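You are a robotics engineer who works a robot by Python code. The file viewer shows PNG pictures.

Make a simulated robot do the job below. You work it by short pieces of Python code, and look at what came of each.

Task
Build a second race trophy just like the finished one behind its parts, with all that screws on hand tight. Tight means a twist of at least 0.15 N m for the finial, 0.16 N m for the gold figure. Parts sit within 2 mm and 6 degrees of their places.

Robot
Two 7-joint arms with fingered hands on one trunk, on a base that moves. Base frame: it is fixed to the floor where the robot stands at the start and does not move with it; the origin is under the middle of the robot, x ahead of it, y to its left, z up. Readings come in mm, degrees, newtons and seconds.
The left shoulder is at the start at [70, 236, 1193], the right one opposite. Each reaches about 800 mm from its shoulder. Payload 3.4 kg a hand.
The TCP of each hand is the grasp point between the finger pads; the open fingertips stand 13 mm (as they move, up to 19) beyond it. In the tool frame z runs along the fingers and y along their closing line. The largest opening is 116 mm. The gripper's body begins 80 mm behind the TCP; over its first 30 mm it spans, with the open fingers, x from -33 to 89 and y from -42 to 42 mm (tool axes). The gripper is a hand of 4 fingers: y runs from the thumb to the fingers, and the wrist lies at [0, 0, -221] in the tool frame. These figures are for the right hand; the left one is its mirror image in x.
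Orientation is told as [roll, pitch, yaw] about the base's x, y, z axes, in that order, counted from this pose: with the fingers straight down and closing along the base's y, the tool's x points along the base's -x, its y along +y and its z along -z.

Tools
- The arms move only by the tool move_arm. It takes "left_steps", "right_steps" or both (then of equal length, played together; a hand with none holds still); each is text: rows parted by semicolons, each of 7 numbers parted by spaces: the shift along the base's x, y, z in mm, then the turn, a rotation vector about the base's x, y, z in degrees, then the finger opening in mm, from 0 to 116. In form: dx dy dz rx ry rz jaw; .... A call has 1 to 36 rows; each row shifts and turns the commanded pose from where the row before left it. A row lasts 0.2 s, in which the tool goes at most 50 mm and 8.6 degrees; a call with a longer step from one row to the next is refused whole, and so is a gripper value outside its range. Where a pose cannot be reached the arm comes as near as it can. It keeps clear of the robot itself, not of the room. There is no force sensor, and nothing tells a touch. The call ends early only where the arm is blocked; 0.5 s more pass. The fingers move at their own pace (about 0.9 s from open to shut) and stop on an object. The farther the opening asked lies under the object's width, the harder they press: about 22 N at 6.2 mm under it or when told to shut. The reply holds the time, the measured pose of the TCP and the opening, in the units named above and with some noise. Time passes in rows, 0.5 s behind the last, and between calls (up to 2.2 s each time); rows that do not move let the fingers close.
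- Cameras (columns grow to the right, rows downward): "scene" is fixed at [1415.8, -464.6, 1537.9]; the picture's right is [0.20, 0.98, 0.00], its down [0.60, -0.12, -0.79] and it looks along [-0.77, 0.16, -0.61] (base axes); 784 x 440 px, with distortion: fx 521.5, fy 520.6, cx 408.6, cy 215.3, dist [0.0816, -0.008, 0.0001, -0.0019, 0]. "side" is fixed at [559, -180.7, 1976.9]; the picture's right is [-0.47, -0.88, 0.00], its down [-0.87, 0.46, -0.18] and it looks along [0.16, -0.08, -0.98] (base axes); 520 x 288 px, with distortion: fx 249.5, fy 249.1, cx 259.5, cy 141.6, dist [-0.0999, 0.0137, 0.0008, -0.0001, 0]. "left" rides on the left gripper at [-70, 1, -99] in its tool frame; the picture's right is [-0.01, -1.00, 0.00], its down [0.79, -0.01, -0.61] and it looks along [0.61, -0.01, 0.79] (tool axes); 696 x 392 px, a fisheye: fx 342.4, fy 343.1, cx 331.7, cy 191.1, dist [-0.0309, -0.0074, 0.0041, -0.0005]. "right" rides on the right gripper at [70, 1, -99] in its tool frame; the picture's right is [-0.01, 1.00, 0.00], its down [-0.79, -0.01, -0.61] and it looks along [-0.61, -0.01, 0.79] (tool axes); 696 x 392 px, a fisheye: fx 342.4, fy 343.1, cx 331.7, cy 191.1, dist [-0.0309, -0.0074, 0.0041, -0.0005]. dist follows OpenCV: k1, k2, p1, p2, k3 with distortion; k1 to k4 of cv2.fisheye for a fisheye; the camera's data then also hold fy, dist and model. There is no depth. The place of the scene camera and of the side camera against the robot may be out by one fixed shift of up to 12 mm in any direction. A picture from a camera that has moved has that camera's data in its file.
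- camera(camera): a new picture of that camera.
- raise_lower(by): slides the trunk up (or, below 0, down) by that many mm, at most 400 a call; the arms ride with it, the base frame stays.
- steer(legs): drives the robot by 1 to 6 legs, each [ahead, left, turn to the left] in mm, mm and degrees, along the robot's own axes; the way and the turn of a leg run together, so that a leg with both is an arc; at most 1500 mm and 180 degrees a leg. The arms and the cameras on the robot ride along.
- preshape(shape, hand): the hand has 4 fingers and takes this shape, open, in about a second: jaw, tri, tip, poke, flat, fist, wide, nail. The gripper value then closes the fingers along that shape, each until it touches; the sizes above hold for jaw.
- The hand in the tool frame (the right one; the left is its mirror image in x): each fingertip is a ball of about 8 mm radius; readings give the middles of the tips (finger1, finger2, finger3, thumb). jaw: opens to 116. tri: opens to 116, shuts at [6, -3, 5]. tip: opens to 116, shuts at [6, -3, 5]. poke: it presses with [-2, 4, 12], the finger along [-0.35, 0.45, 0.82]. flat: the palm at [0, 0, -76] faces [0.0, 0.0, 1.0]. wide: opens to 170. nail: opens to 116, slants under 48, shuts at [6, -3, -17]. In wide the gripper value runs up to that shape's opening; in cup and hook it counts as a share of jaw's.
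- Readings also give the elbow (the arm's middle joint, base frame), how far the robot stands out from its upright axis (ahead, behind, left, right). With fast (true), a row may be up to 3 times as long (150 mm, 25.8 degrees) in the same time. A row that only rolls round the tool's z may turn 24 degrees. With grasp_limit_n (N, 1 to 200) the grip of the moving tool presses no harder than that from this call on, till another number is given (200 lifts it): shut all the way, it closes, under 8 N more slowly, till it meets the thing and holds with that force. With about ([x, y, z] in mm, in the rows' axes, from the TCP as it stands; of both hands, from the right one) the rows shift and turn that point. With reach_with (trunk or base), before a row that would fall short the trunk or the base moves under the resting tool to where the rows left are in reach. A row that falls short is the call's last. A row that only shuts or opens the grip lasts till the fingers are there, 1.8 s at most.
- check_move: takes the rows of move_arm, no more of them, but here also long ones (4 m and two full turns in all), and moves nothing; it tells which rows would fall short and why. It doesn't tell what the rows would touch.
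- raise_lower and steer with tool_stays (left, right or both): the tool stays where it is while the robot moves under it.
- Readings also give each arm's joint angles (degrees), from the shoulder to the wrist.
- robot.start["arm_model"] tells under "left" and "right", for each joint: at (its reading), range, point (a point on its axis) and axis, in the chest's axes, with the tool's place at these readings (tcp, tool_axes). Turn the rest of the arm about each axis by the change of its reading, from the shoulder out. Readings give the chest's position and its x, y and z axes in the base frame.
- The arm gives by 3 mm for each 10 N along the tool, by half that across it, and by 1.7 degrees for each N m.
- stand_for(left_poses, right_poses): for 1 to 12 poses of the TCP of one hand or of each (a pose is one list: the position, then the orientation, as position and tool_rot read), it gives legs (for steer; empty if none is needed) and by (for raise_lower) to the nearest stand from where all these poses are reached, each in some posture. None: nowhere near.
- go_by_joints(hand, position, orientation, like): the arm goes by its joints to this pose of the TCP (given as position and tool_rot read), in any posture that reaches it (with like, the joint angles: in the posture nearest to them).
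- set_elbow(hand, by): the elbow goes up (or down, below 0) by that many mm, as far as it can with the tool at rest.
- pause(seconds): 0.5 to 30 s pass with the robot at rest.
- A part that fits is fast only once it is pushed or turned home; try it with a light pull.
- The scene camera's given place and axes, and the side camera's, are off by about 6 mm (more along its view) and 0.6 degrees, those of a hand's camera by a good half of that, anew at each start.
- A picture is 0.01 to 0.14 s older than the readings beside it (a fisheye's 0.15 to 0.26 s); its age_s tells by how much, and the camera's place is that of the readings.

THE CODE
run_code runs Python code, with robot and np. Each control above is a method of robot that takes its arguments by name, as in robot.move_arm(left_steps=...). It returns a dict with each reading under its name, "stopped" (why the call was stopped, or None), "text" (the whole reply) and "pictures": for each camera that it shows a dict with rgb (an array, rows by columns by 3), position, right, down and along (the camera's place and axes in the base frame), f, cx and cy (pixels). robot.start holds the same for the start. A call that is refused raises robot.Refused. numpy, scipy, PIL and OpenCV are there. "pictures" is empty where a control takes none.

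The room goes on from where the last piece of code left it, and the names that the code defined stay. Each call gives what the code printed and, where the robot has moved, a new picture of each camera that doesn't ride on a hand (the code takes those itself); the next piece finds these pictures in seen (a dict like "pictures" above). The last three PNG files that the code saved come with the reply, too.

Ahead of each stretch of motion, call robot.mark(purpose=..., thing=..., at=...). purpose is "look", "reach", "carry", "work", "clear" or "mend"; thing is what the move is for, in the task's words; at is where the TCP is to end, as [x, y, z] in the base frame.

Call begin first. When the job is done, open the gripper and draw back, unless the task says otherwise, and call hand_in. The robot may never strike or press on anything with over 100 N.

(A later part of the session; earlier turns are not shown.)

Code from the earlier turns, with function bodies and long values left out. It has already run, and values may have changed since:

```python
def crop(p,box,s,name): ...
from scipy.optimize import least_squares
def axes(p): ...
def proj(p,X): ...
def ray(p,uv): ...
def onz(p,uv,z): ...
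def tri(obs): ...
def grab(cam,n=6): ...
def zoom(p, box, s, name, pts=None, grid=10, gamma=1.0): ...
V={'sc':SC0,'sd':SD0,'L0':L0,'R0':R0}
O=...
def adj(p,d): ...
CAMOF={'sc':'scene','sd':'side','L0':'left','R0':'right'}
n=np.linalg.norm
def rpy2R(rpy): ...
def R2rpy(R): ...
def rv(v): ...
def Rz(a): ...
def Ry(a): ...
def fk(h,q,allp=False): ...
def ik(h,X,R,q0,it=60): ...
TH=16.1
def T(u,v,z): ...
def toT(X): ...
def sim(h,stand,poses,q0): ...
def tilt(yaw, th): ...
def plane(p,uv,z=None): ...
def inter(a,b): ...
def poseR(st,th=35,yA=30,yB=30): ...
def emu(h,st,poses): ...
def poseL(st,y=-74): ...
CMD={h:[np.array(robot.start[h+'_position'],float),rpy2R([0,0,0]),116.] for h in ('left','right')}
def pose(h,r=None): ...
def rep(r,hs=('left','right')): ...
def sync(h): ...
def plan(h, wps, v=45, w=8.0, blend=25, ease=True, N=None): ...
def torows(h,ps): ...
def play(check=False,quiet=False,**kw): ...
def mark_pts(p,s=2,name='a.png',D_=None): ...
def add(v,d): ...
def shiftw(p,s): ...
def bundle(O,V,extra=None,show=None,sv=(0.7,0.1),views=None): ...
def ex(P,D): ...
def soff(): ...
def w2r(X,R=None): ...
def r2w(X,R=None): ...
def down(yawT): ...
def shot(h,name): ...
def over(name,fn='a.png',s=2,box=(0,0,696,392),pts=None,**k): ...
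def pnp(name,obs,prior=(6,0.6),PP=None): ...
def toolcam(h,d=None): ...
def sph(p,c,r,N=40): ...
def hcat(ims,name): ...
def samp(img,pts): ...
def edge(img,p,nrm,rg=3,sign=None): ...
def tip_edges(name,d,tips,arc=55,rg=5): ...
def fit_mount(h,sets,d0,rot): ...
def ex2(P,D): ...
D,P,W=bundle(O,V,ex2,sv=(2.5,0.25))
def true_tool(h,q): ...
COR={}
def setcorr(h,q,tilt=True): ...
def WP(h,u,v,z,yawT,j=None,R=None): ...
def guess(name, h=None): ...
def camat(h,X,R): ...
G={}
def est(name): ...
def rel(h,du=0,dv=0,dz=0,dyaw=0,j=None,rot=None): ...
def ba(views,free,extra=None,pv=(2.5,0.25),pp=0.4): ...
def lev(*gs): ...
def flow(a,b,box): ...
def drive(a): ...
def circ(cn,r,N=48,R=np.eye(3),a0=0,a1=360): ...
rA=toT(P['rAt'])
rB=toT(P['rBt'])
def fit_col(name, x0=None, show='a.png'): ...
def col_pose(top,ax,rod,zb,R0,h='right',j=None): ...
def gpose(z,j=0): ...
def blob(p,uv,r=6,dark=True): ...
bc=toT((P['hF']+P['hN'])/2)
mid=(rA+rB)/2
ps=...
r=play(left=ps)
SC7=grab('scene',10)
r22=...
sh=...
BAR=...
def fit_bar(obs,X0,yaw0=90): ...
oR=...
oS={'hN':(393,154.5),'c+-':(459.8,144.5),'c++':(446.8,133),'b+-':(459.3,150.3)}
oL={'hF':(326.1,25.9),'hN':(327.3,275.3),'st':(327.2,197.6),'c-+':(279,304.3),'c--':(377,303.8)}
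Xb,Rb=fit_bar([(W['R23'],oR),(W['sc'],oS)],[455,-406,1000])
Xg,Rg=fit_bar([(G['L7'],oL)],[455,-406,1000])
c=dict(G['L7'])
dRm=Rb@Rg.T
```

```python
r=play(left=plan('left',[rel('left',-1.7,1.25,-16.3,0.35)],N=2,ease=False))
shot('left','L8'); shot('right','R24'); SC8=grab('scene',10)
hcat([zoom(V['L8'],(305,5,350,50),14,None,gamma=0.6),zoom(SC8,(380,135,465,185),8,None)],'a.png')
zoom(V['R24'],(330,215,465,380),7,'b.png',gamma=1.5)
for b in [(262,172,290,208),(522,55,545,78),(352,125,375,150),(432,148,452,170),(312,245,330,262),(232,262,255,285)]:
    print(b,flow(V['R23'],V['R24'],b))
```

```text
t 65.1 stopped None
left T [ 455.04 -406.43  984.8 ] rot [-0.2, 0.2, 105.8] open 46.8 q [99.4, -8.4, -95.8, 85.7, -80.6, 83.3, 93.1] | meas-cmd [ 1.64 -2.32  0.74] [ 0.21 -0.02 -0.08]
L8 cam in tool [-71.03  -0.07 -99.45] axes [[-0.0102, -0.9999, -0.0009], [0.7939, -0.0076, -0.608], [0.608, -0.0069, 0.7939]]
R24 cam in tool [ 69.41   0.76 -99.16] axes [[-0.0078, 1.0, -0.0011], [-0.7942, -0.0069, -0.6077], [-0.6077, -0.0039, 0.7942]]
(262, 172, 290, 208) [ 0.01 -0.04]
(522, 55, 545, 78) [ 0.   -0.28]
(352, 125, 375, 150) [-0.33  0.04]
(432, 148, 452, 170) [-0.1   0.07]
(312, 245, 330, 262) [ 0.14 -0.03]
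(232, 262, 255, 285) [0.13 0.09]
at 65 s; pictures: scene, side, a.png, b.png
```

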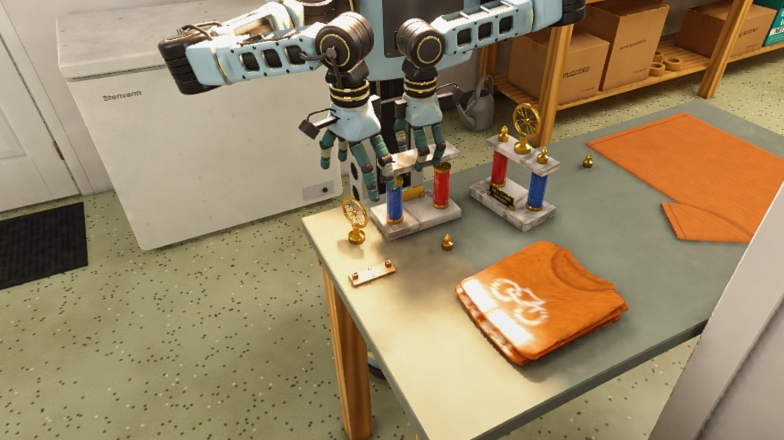

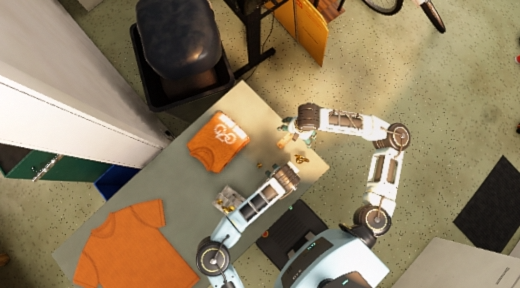

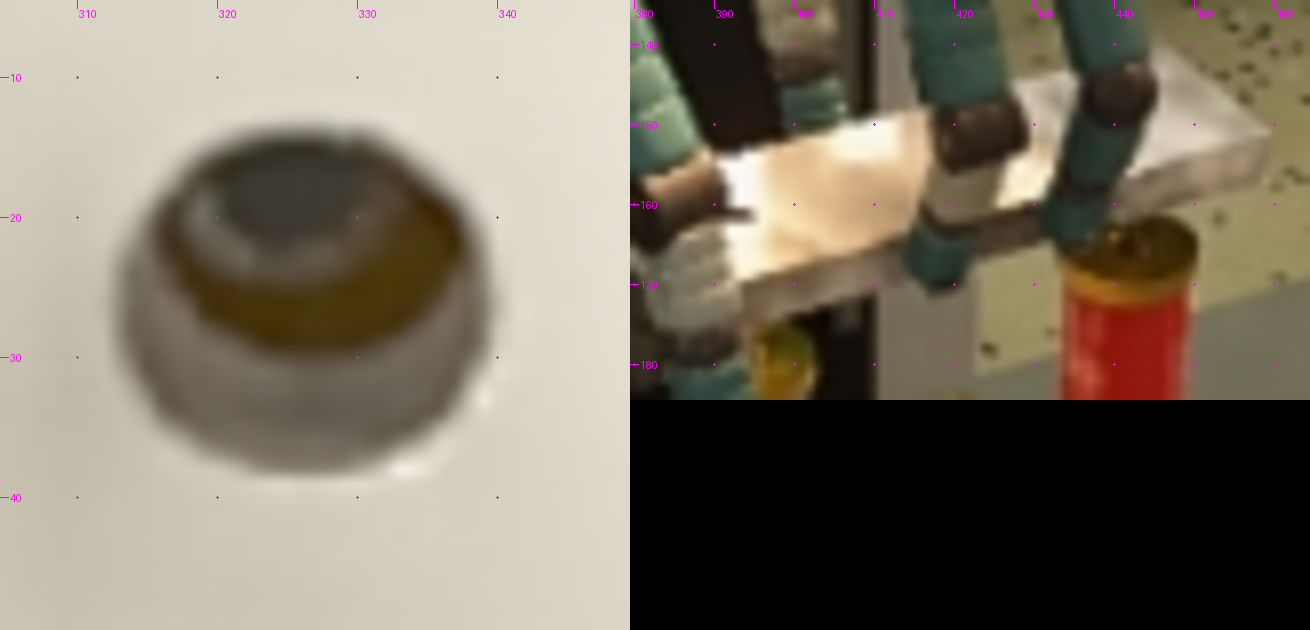

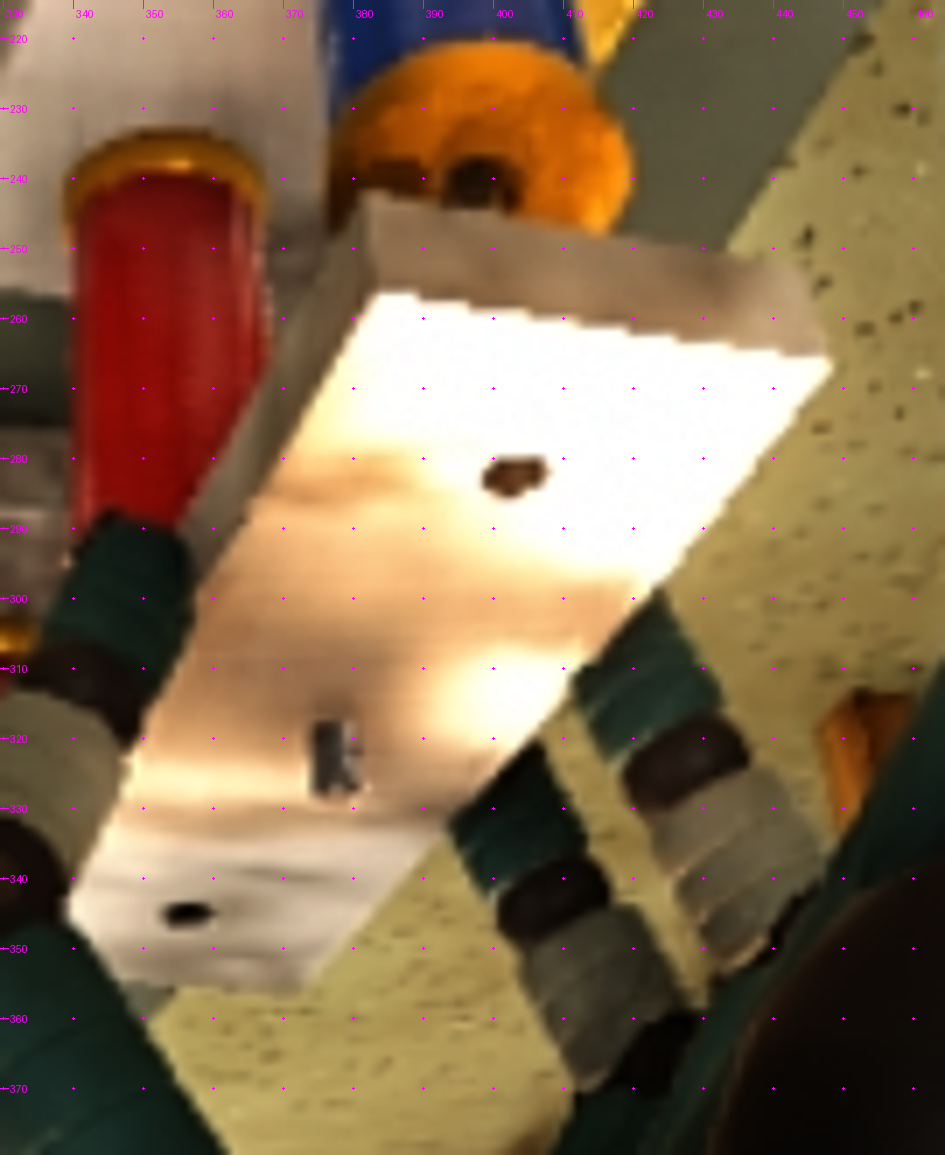

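```python
c=W['R23']; rBn=onz(c,O['rBt']['R23'],968.); rAn=onz(c,O['rAt']['R23'],968.)
for z in (984,985,986): print(z,toT(onz(c,(403,282.4),z)-rBn),toT(onz(c,(356.3,345),z)-rAn))
fit_bar([(c,{'hN':(403,282.4),'hF':(356.3,345),'c--':(383,256),'c-+':(448.7,266),'c++':(372.5,355.7)}),(W['sc'],{'hN':(392.8,161.2),'c+-':(459.7,151)})],[455,-406,985])
```

```text
984 [-0.39  1.29 16.  ] [ 0.34  0.7  16.  ]
985 [ 0.27  0.09 17.  ] [ 0.98 -1.2  17.  ]
986 [ 0.93 -1.11 18.  ] [ 1.63 -3.11 18.  ]
bar [ 456.61 -408.44  986.47   -0.65    0.91   -0.42] holes [ 457.02 -353.44  985.6 ] [ 456.21 -463.43  987.35] [{'hN': [-0.0, -0.1], 'hF': [0.1, -0.1], 'c--': [-0.1, -0.1], 'c-+': [0.1, -0.0], 'c++': [-0.3, 0.8]}, {'hN': [0.2, -0.6], 'c+-': [-0.3, 0.1]}]
at 65 s; pictures: none, as the robot has not moved
```

```python
X,R,_=rel('left',-0.45,0.5,0,0.15)
r=play(left=[(X+T(0,0,-d),R,0) for d in (1,3.5,7,12)])
shot('left','L9'); shot('right','R25')
hcat([zoom(V['L9'],(305,5,350,50),14,None,gamma=0.6),zoom(V['L9'],(305,255,350,300),14,None,gamma=2)],'a.png')
zoom(V['R25'],(330,215,465,380),7,'b.png',gamma=1.5)
```

```text
t 66.3 stopped None
left T [ 454.22 -404.94  973.2 ] rot [-0.2, 0.2, 105.8] open 46.8 q [98.4, -8.5, -96.9, 85.9, -81.4, 82.2, 93.4] | meas-cmd [ 1.27 -1.33  1.14] [ 0.21 -0.02 -0.23]
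L9 cam in tool [-69.72   0.82 -99.05] axes [[-0.0101, -0.9999, 0.0005], [0.7942, -0.0084, -0.6076], [0.6075, -0.0057, 0.7943]]
R25 cam in tool [ 69.46   0.85 -99.15] axes [[-0.0079, 1.0, 0.0005], [-0.7941, -0.006, -0.6077], [-0.6077, -0.0052, 0.7942]]
at 66 s; pictures: scene, side, a.png, b.png
```

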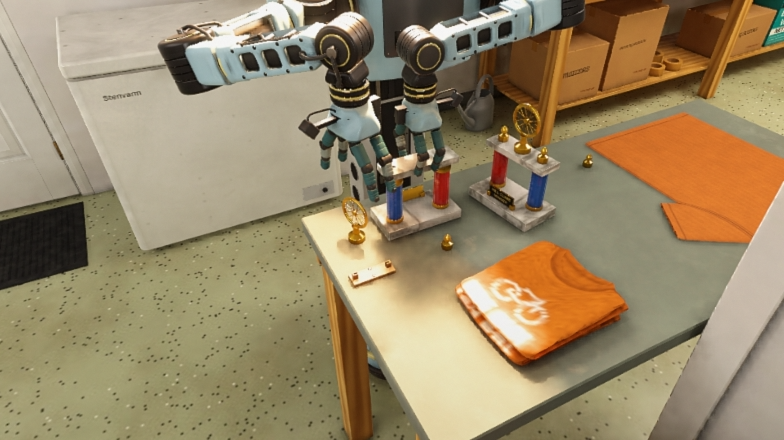

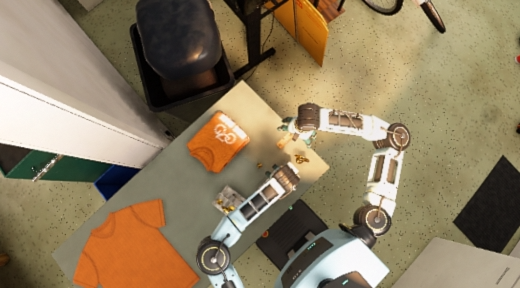

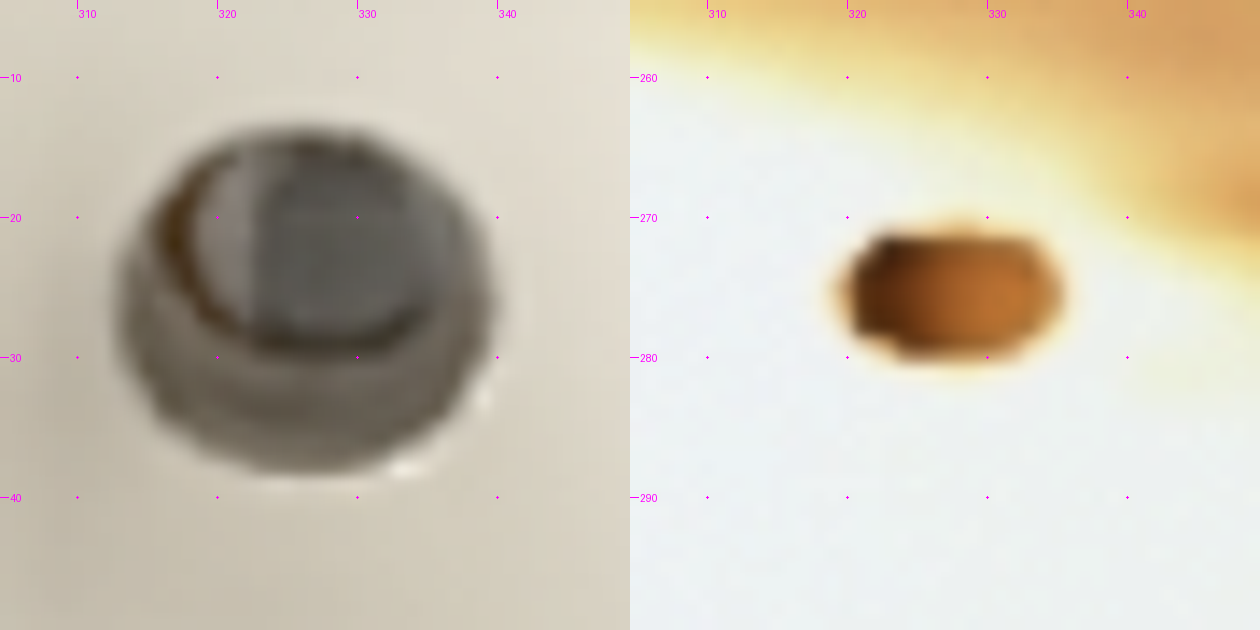

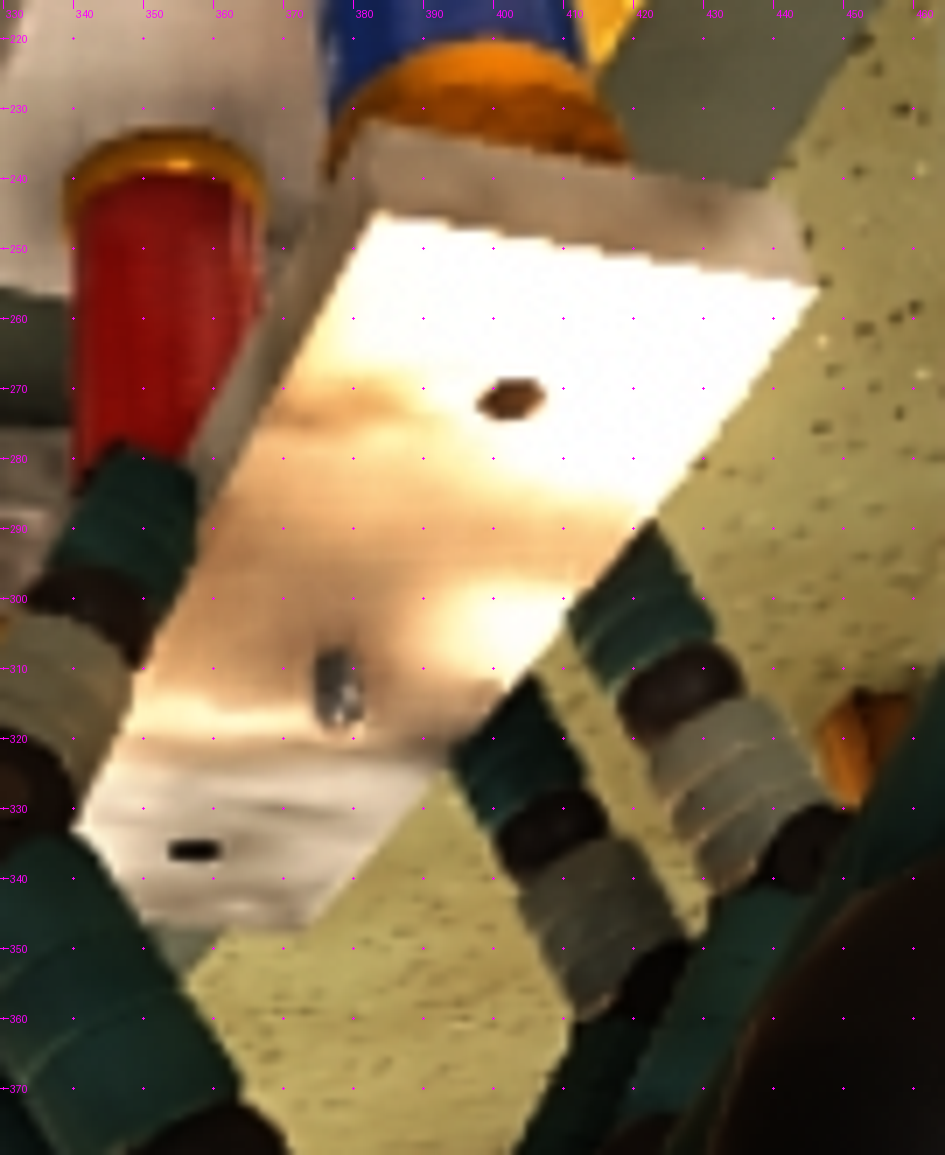

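```python
X,R,_=rel('left',0.45,-0.2,0)
r=play(left=[(X+T(0,0,-d),R,0) for d in (5,11,15,17.5)])
shot('left','L10'); shot('right','R26'); G['L10']=guess('L10'); over('L10','a.png')
zoom(V['R26'],(330,195,465,360),7,'b.png',gamma=1.5)
zoom(grab('scene',6),(360,130,480,245),9,'c.png')
```

```text
t 67.2 stopped None
left T [ 453.51 -407.03  957.4 ] rot [-0.2, 0.2, 105.8] open 46.8 q [96.9, -9.0, -98.6, 85.4, -82.7, 80.7, 93.4] | meas-cmd [ 0.12 -3.22  2.84] [ 0.21 -0.02 -0.23]
L10 cam in tool [-70.76   0.84 -98.85] axes [[-0.0109, -0.9999, -0.0006], [0.7948, -0.0083, -0.6068], [0.6068, -0.0071, 0.7948]]
R26 cam in tool [ 69.41   0.76 -99.06] axes [[-0.0078, 1.0, -0.0009], [-0.7943, -0.0067, -0.6075], [-0.6075, -0.004, 0.7943]]
at 67 s; pictures: scene, side, a.png, b.png, c.png
```

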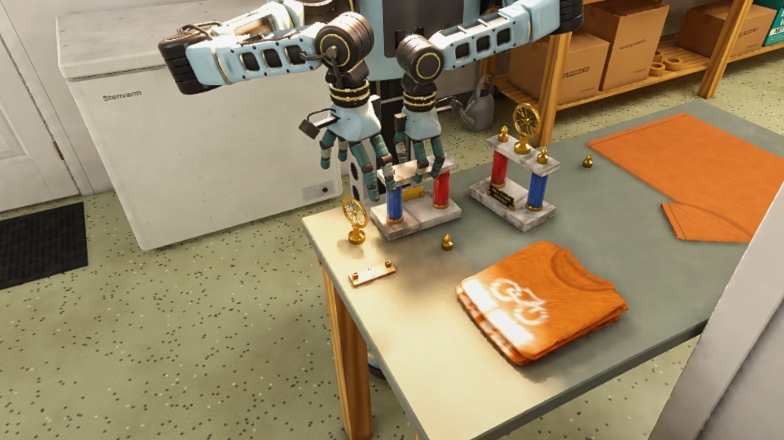

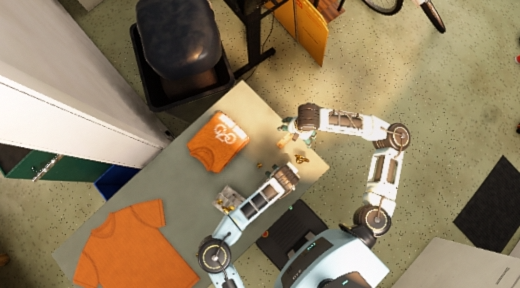

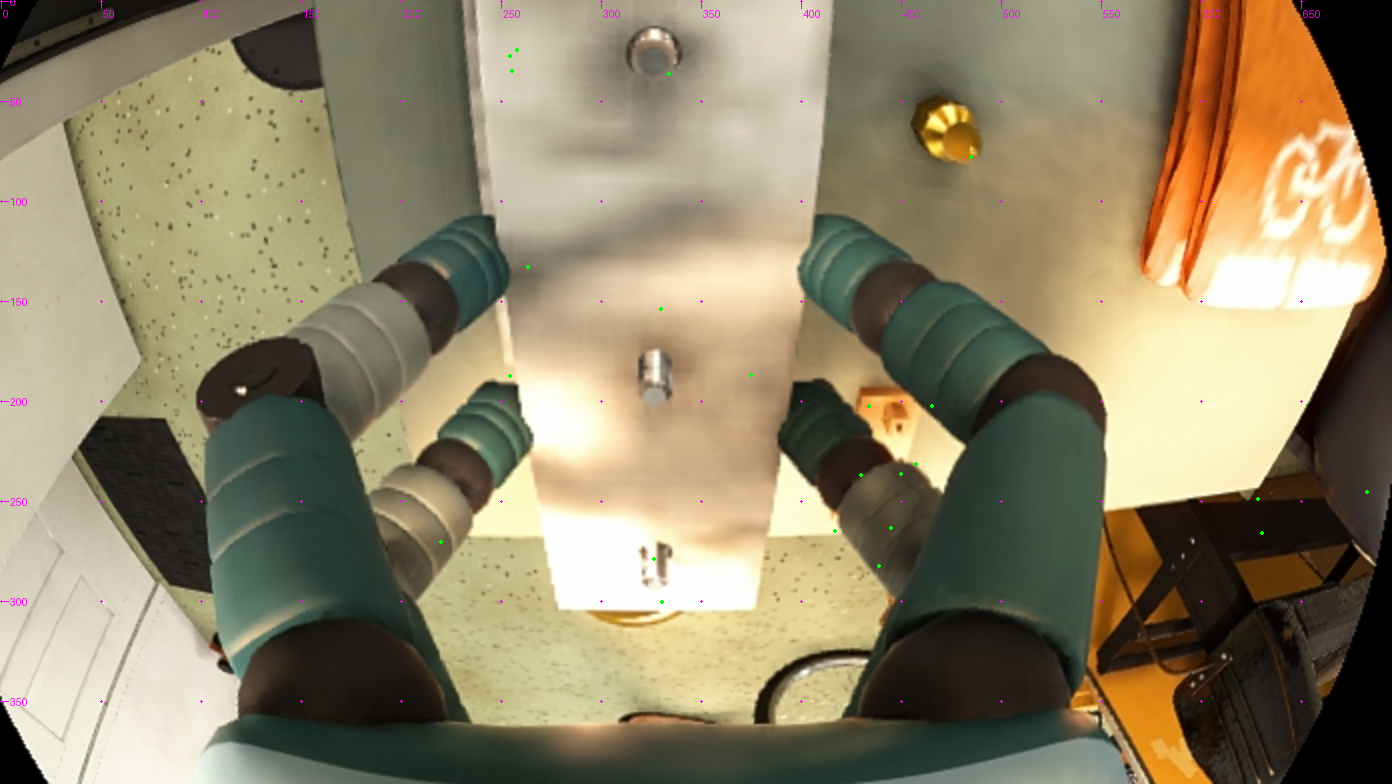

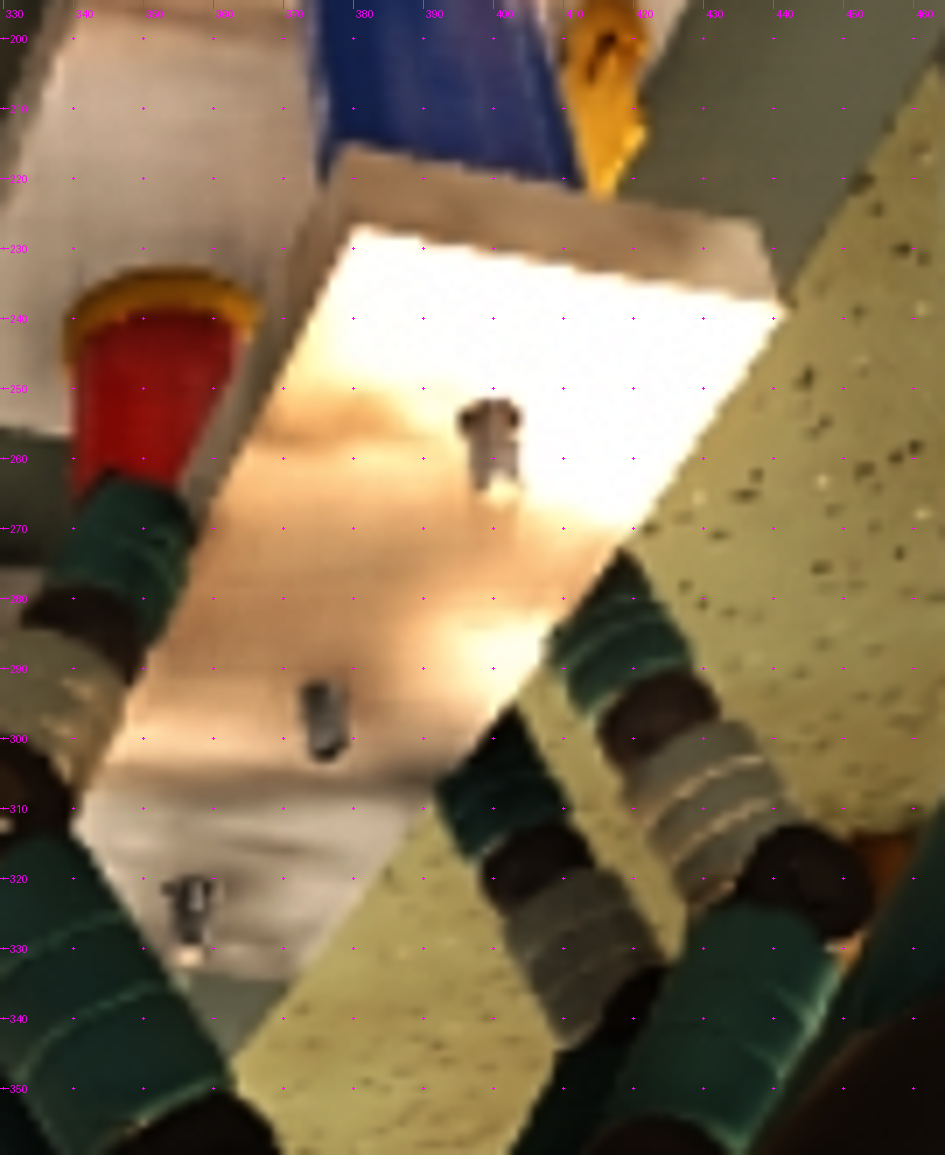

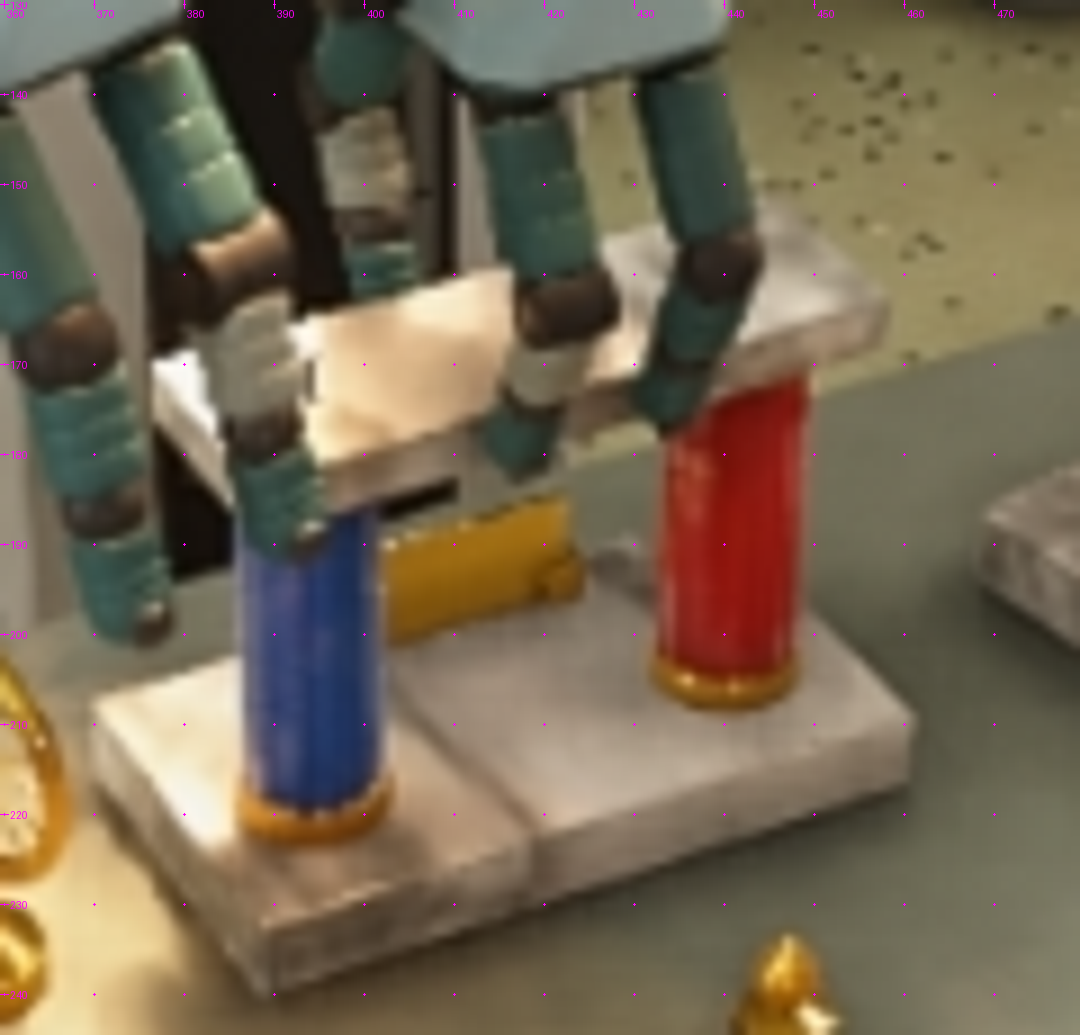

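```python
add('L10',{'rAt':(326.5,30.5),'f1b':(480.3,68.5),'tab2':(624.5,245.3),'h1':(429.5,195)})
Q=ba(['L10'],[],pv=(6,0.3)); setcorr('left',W['L10'])
f2=toT(P['f2b']); f1=toT(P['f1b']); print(f1,f2)
X,R,_=CMD['left']
robot.mark(purpose='clear',thing='top bar',at=list(X+T(0,0,60)))
r=play(left=[(X,R,68)],quiet=True)
ps=plan('left',[rel('left',dz=60,j=72),WP('left',455,-330,1100,100,80),WP('left',455,-90,1110,130,100),WP('left',f2[0],f2[1]-20,1030,148,116),WP('left',f2[0],f2[1],940,155,116)],v=48,w=8.4,blend=25)
for p_ in ps: print(toT(p_[0]-COR['left'][0]))
play(check=True,left=ps)
robot.mark(purpose='reach',thing='far finial',at=list(WP('left',f2[0],f2[1],833,0)[0]))
r=play(left=ps)
shot('right','R27')
robot.mark(purpose='reach',thing='near finial',at=list(WP('right',f1[0],f1[1],833,0)[0]))
r=robot.preshape(shape='tri',hand='right'); rep(r); print(r['right_fingertips'],r['right_shape'])
shot('right','R28'); zoom(V['R28'],(0,0,696,392),2,'a.png',grid=50)
```

```text
L10 d [ 1.84 -0.13  4.64] TCP [ 455.59 -406.64  959.92] [-0.01  0.85 90.58] {'f1b': [-0.1, 0.8]}
  rAt [ 455.28 -351.83  967.98] [ 0.03 -0.67  0.11]
  f1b [ 561.65 -395.86  843.75] [ 0.27  1.64 -0.21]
true TCP [ 455.59 -406.64  959.92] rot(T) [-0.01  0.85 90.58] cmd-true [-2.19  2.83 -5.36] [ 0.46 -0.11 -0.65]
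[ 561.38 -397.5   843.96] [459.    69.44 843.63]
[ 455.59 -406.64  983.63]
[ 455.51 -397.02 1027.2 ]
[ 455.28 -366.14 1062.24]
[ 455.05 -331.78 1093.06]
[ 455.   -287.44 1101.77]
[ 455.   -240.05 1103.75]
[ 455.   -192.65 1105.72]
[ 455.   -145.26 1107.7 ]
[ 455.09  -98.37 1107.64]
[ 455.98  -55.7  1090.32]
[ 457.16  -14.57 1066.72]
[ 458.34   26.56 1043.13]
[ 458.98   53.64 1009.18]
[459.    64.3  963.15]
[459.    69.44 940.  ]
15 rows: every row is in reach
left fingertips at the last pose, as now bent (base frame): [[395.0, 156.0, 931.0], [432.0, 149.0, 931.0], [446.0, 232.0, 930.0], [409.0, 239.0, 932.0]]
t 72.5 stopped None
left T [457.08  69.78 933.9 ] rot [-0.3, -0.4, 170.5] open 114.3 q [89.7, 89.2, -98.4, 129.4, -95.8, 83.7, 105.2] | meas-cmd [ 0.27 -2.49 -0.74] [-0.11  0.33  0.05]
R27 cam in tool [ 68.82   1.06 -98.33] axes [[-0.0088, 1.0, 0.0005], [-0.7928, -0.0067, -0.6094], [-0.6094, -0.0058, 0.7929]]
t 73.4 stopped None
left T [457.15  69.66 934.  ] rot [-0.2, -0.4, 170.5] open 114.3 q [89.7, 89.2, -98.4, 129.4, -95.8, 83.7, 105.2] | meas-cmd [ 0.34 -2.62 -0.64] [-0.21  0.35  0.05]
right T [ 537.   -569.97 1039.9 ] rot [-0.5, -0.1, 121.2] open 115.9 q [78.3, 68.6, -65.1, 112.1, 91.3, -103.9, -152.7] | meas-cmd [ 1.   -1.3   1.01] [-0.2  -0.2  -0.19]
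[[19.1, 66.1, 4.7], [-18.7, 66.1, 4.6], [-19.0, -66.8, 5.1], [18.1, -65.9, 5.0]] tri
R28 cam in tool [ 68.82   1.06 -98.33] axes [[-0.0089, 1.0, 0.0005], [-0.7928, -0.0068, -0.6094], [-0.6094, -0.0058, 0.7929]]
at 73 s; pictures: scene, side, a.png
```

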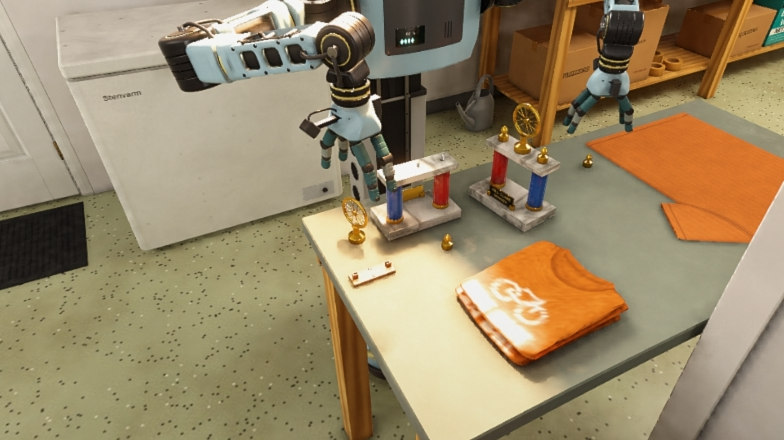

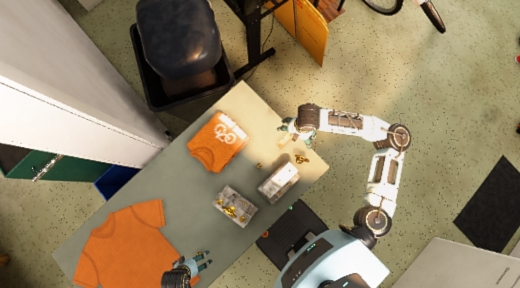

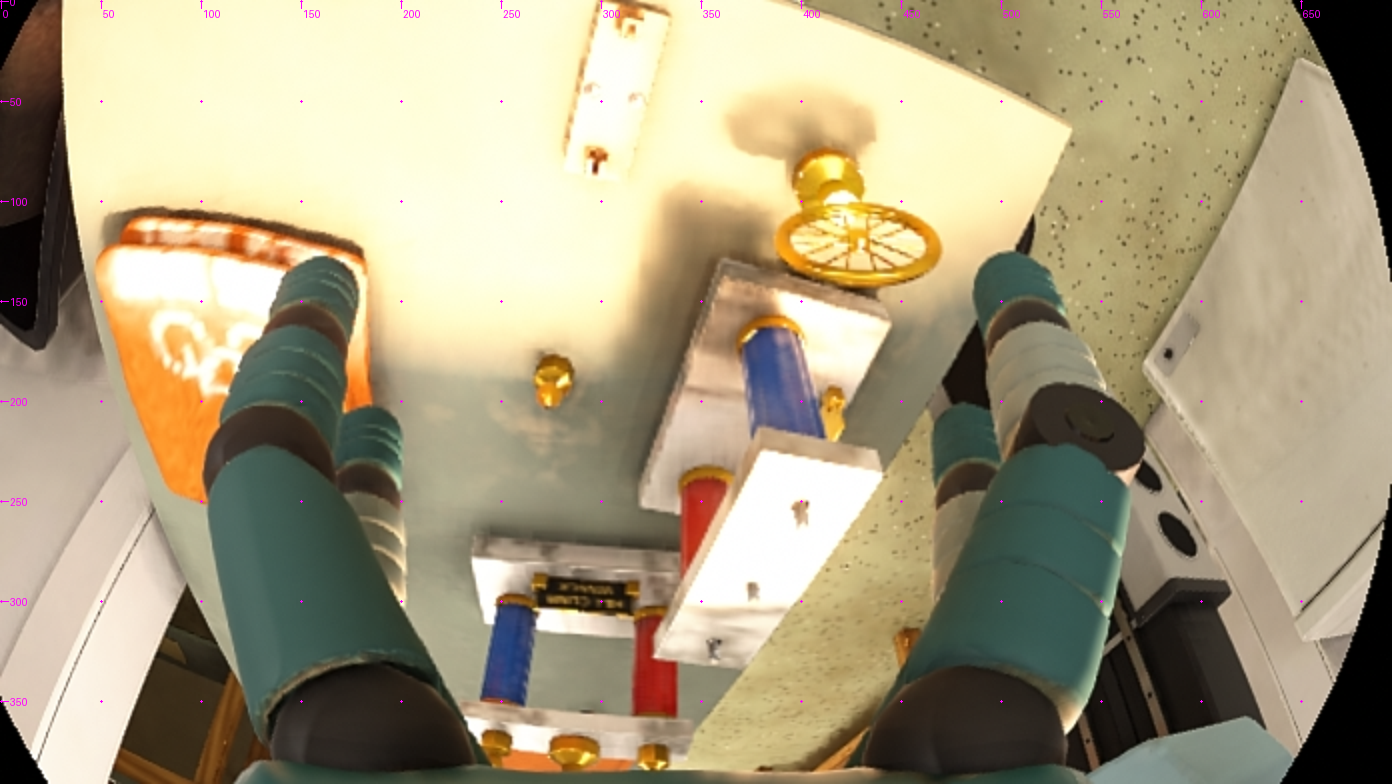

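```python
add('R28',{k:tuple(np.array(O[k]['R22'])+flow(V['R22'],V['R28'],b)) for k,b in {'f1b':(262,172,290,208),'tab1':(522,55,545,78),'hub':(412,108,442,130),'B4':(352,125,375,150),'B1':(432,148,452,170),'B3':(312,245,330,262),'M2':(232,262,255,285)}.items()})
G['R28']=dict(W['R22']); Q=ba(['R28'],[],pv=(3,0.2)); setcorr('right',W['R28'])
ps=plan('right',[WP('right',560,-480,1030,105,60),WP('right',f1[0],f1[1]+1,990,105,40)],v=40)
r=play(right=ps); print(r['right_fingertips'])
shot('right','R29'); G['R29']=guess('R29'); over('R29')
```

```text
R28 d [0.8  0.29 1.15] TCP [ 537.58 -569.33 1040.92] [ -0.54  -0.19 105.05] {}
true TCP [ 537.58 -569.33 1040.92] rot(T) [ -0.54  -0.19 105.05] cmd-true [-1.58  0.66 -2.02] [0.15 0.15 0.24]
t 75.7 stopped None
right T [ 561.4  -396.74  989.1 ] rot [-0.2, 0.0, 121.3] open 38.9 q [77.4, 38.5, -72.7, 104.7, 82.5, -101.2, -131.4] | meas-cmd [ 1.59 -0.91  1.12] [ 0.   -0.36 -0.04]
[[18.9, 28.0, 5.6], [-18.4, 27.4, 4.9], [-19.8, -27.9, 5.2], [17.9, -27.7, 4.8]]
R29 cam in tool [ 69.27  -0.71 -99.7 ] axes [[-0.0101, 0.9999, -0.0027], [-0.7943, -0.0096, -0.6075], [-0.6074, -0.004, 0.7944]]
at 76 s; pictures: scene, side, a.png
```

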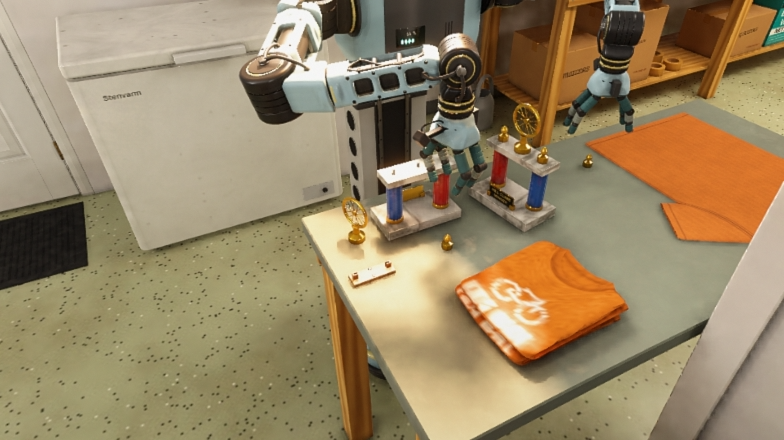

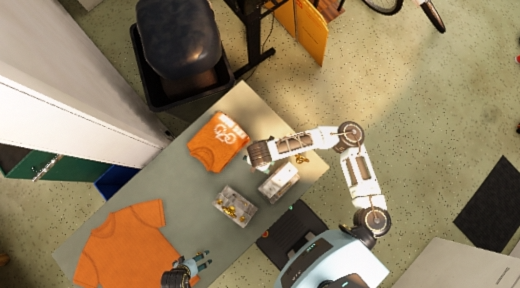

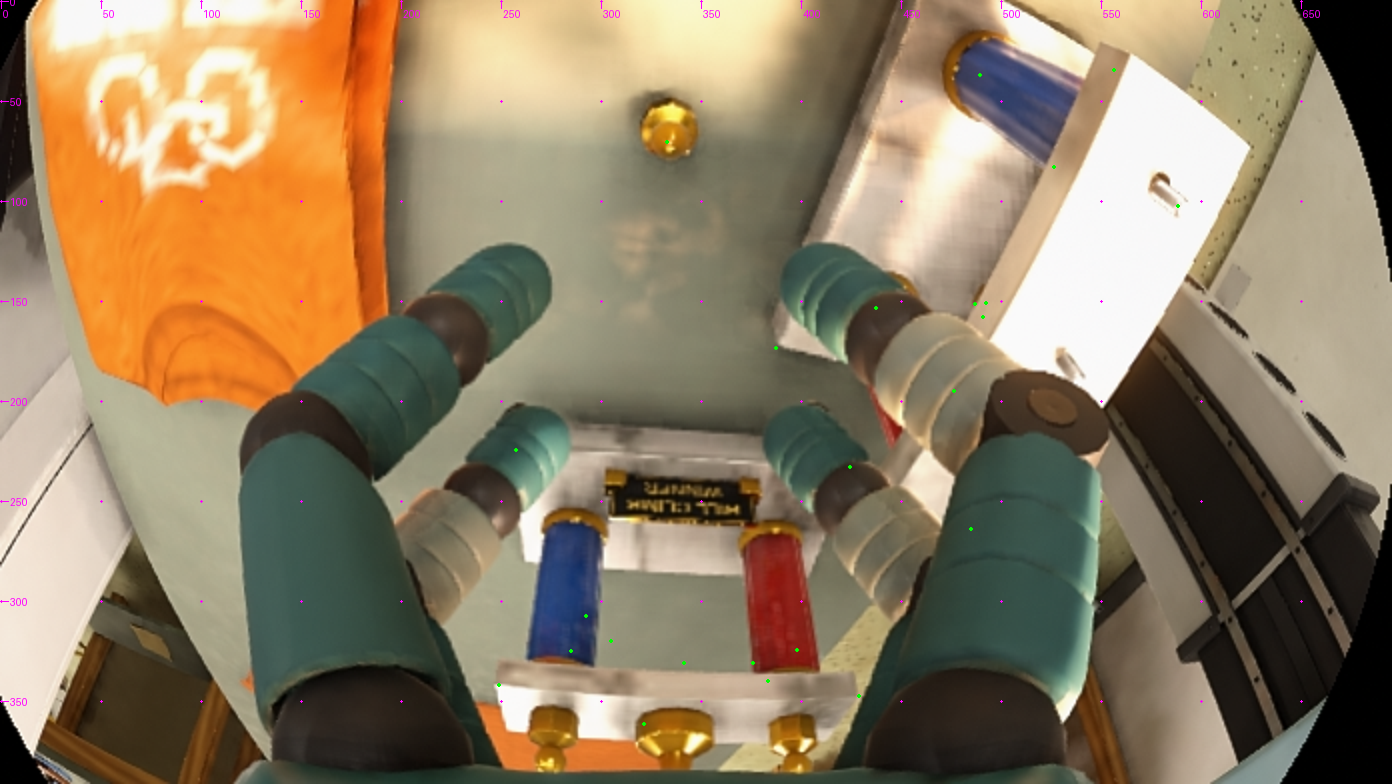

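```python
R29=V['R29']
hcat([zoom(R29,(312,42,356,86),16,None,gamma=0.8),zoom(V['R16'],(452,125,502,182),12,None,gamma=0.8)],'a.png')
zoom(R29,(530,10,640,200),6,'b.png',gamma=3)
zoom(R29,(240,205,440,392),6,'c.png',gamma=1)
```

```text
at 76 s; pictures: a.png, b.png, c.png
```

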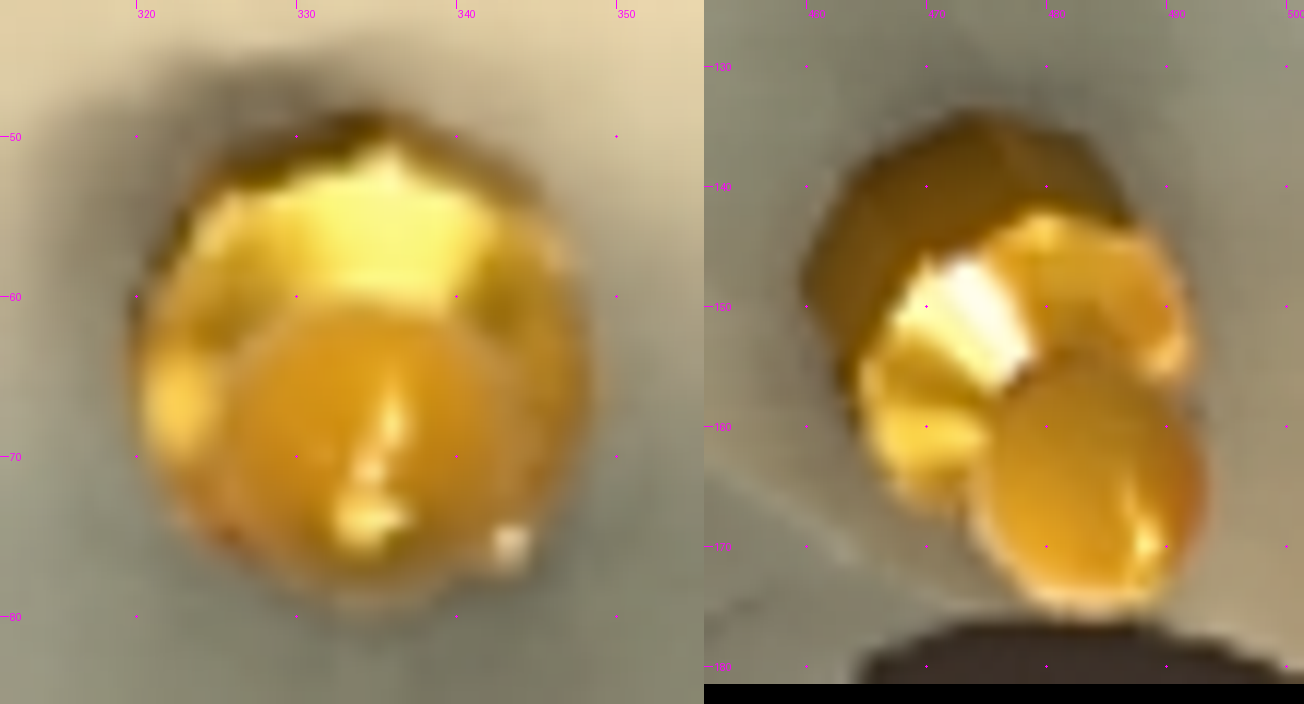

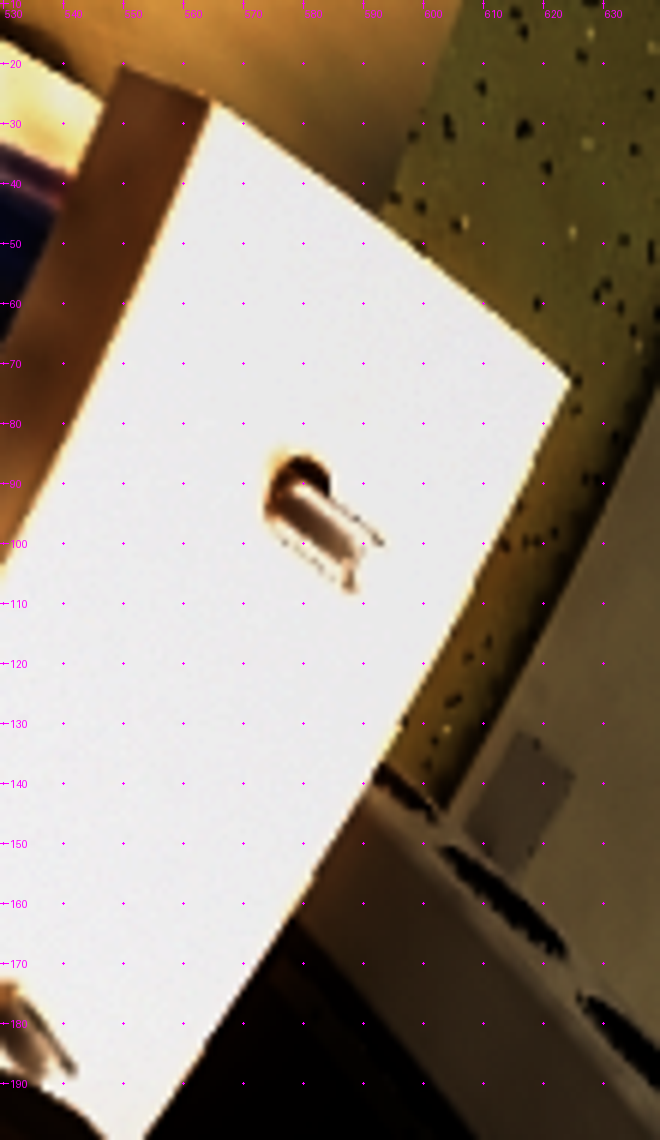

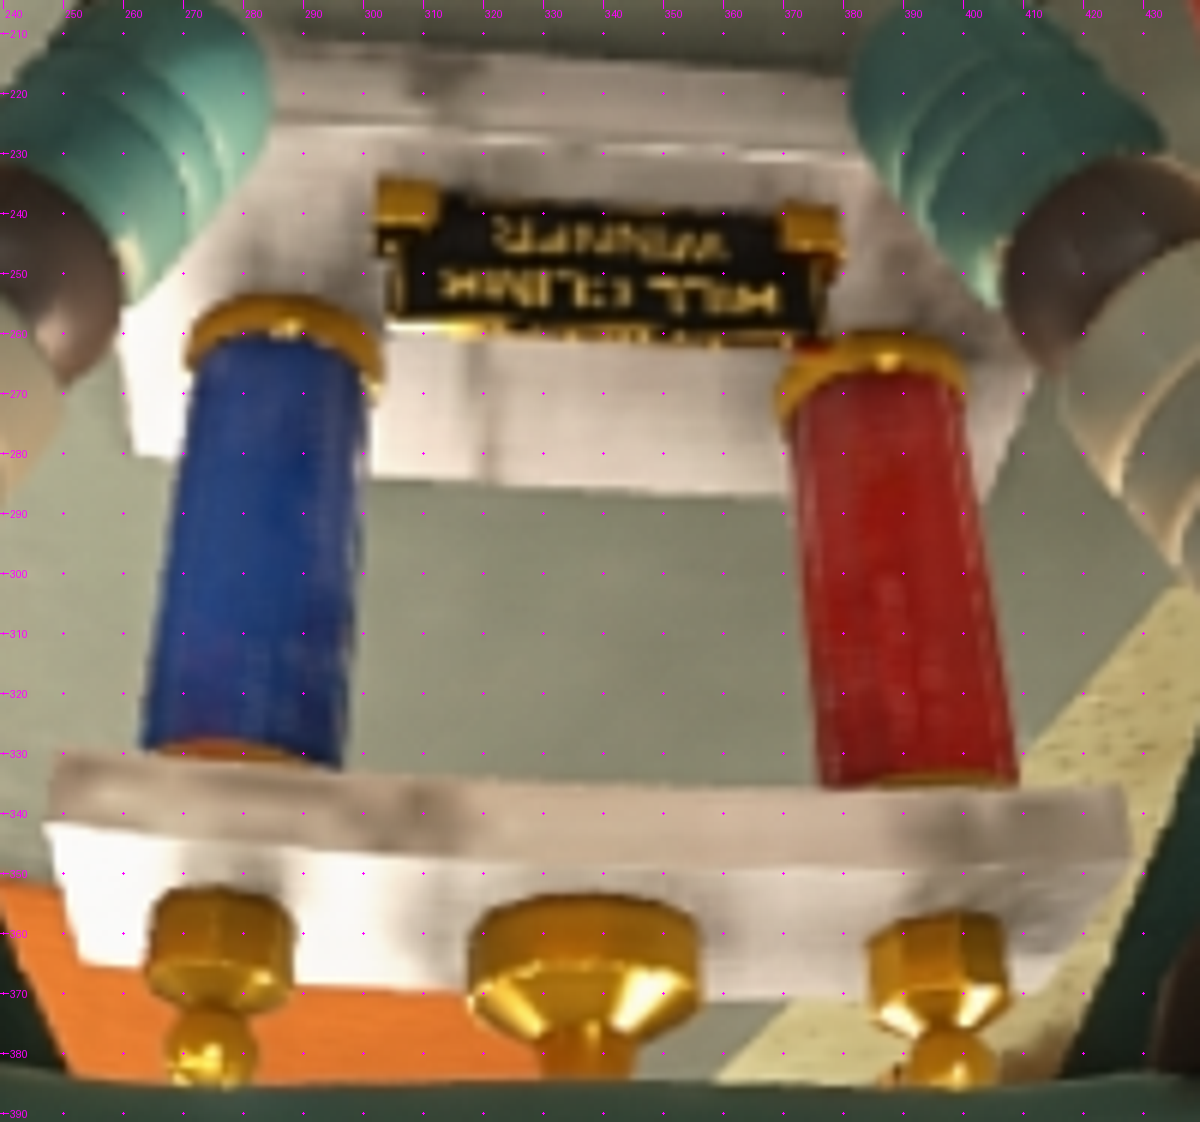

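```python
add('R29',{'f1b':(334.2,69.5),'B3':(386.3,173.5),'Mt2':(246.7,341.7),'Mt1':(428,348.3),'rBt':(591,104)})
Q=ba(['R29'],[],pv=(4,0.3)); c=W['R29']; setcorr('right',c)
vs=[toT(onz(c,q,819.1)) for q in [(335,48.3),(324.5,51.7),(344.5,52.7),(319.3,61.5),(348.5,62.5)]]
cen=(vs[3]+vs[4])/2; print(cen,[ (round(np.degrees(np.arctan2(*(v-cen)[1::-1]))%45,1),round(n(v-cen),1)) for v in vs])
c16=est('R16'); vs=[toT(onz(c16,q,819.1)) for q in [(483.5,135.5),(474.5,133.2),(463.5,139.5),(459.3,148)]]
print([round(np.degrees(np.arctan2(*(b-a)[1::-1]))%45,1) for a,b in zip(vs,vs[1:])],[n(b-a) for a,b in zip(vs,vs[1:])])
def PP_(h,u,v,z,yawT,off,j=None,R=None):
    # pose that puts the tool point off at (u,v,z)
    Rt=down(yawT) if R is None else R; dX,dR=COR[h]; return (T(u,v,z)-Rt@np.array(off,float)+dX,dR@Rt,j)
f1c=(cen[:2]+toT(onz(c,(334.2,69.5),843.7))[:2])/2; print(f1c)
ps=plan('right',[PP_('right',f1c[0],f1c[1],900,78.5,(19,0,13),36),PP_('right',f1c[0],f1c[1],853,78.5,(19,0,13),34)],v=30)
r=play(right=ps)
shot('right','R30'); G['R30']=guess('R30'); over('R30'); zoom(V['R30'],(290,60,380,160),11,'b.png',gamma=0.8)
```

```text
R29 d [ 0.43  0.99 -1.23] TCP [ 561.24 -395.5   988.89] [ -0.08  -0.09 105.51] {}
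true TCP [ 561.24 -395.5   988.89] rot(T) [ -0.08  -0.09 105.51] cmd-true [-1.44 -0.34 -0.91] [ 0.04  0.2  -0.27]
[ 560.85 -396.54  819.1 ] [(np.float64(11.0), np.float64(11.6)), (np.float64(10.7), np.float64(11.5)), (np.float64(13.5), np.float64(11.6)), (np.float64(13.2), np.float64(11.7)), (np.float64(13.2), np.float64(11.7))]
[np.float64(33.7), np.float64(36.4), np.float64(31.1)] [np.float64(8.096982598960732), np.float64(9.648351736118185), np.float64(7.68777723087183)]
[ 560.9  -397.04]
t 77.4 stopped None
right T [ 565.52 -380.66  866.  ] rot [0.2, 0.3, 94.4] open 33.2 q [65.3, 34.5, -79.1, 98.1, 69.5, -89.5, -106.6] | meas-cmd [ 2.28 -1.9   0.91] [-0.3  -0.03  0.07]
R30 cam in tool [ 70.36   1.2  -98.23] axes [[-0.0115, 0.9999, 0.0], [-0.7945, -0.0091, -0.6071], [-0.6071, -0.007, 0.7946]]
at 77 s; pictures: scene, side, a.png, b.png
```

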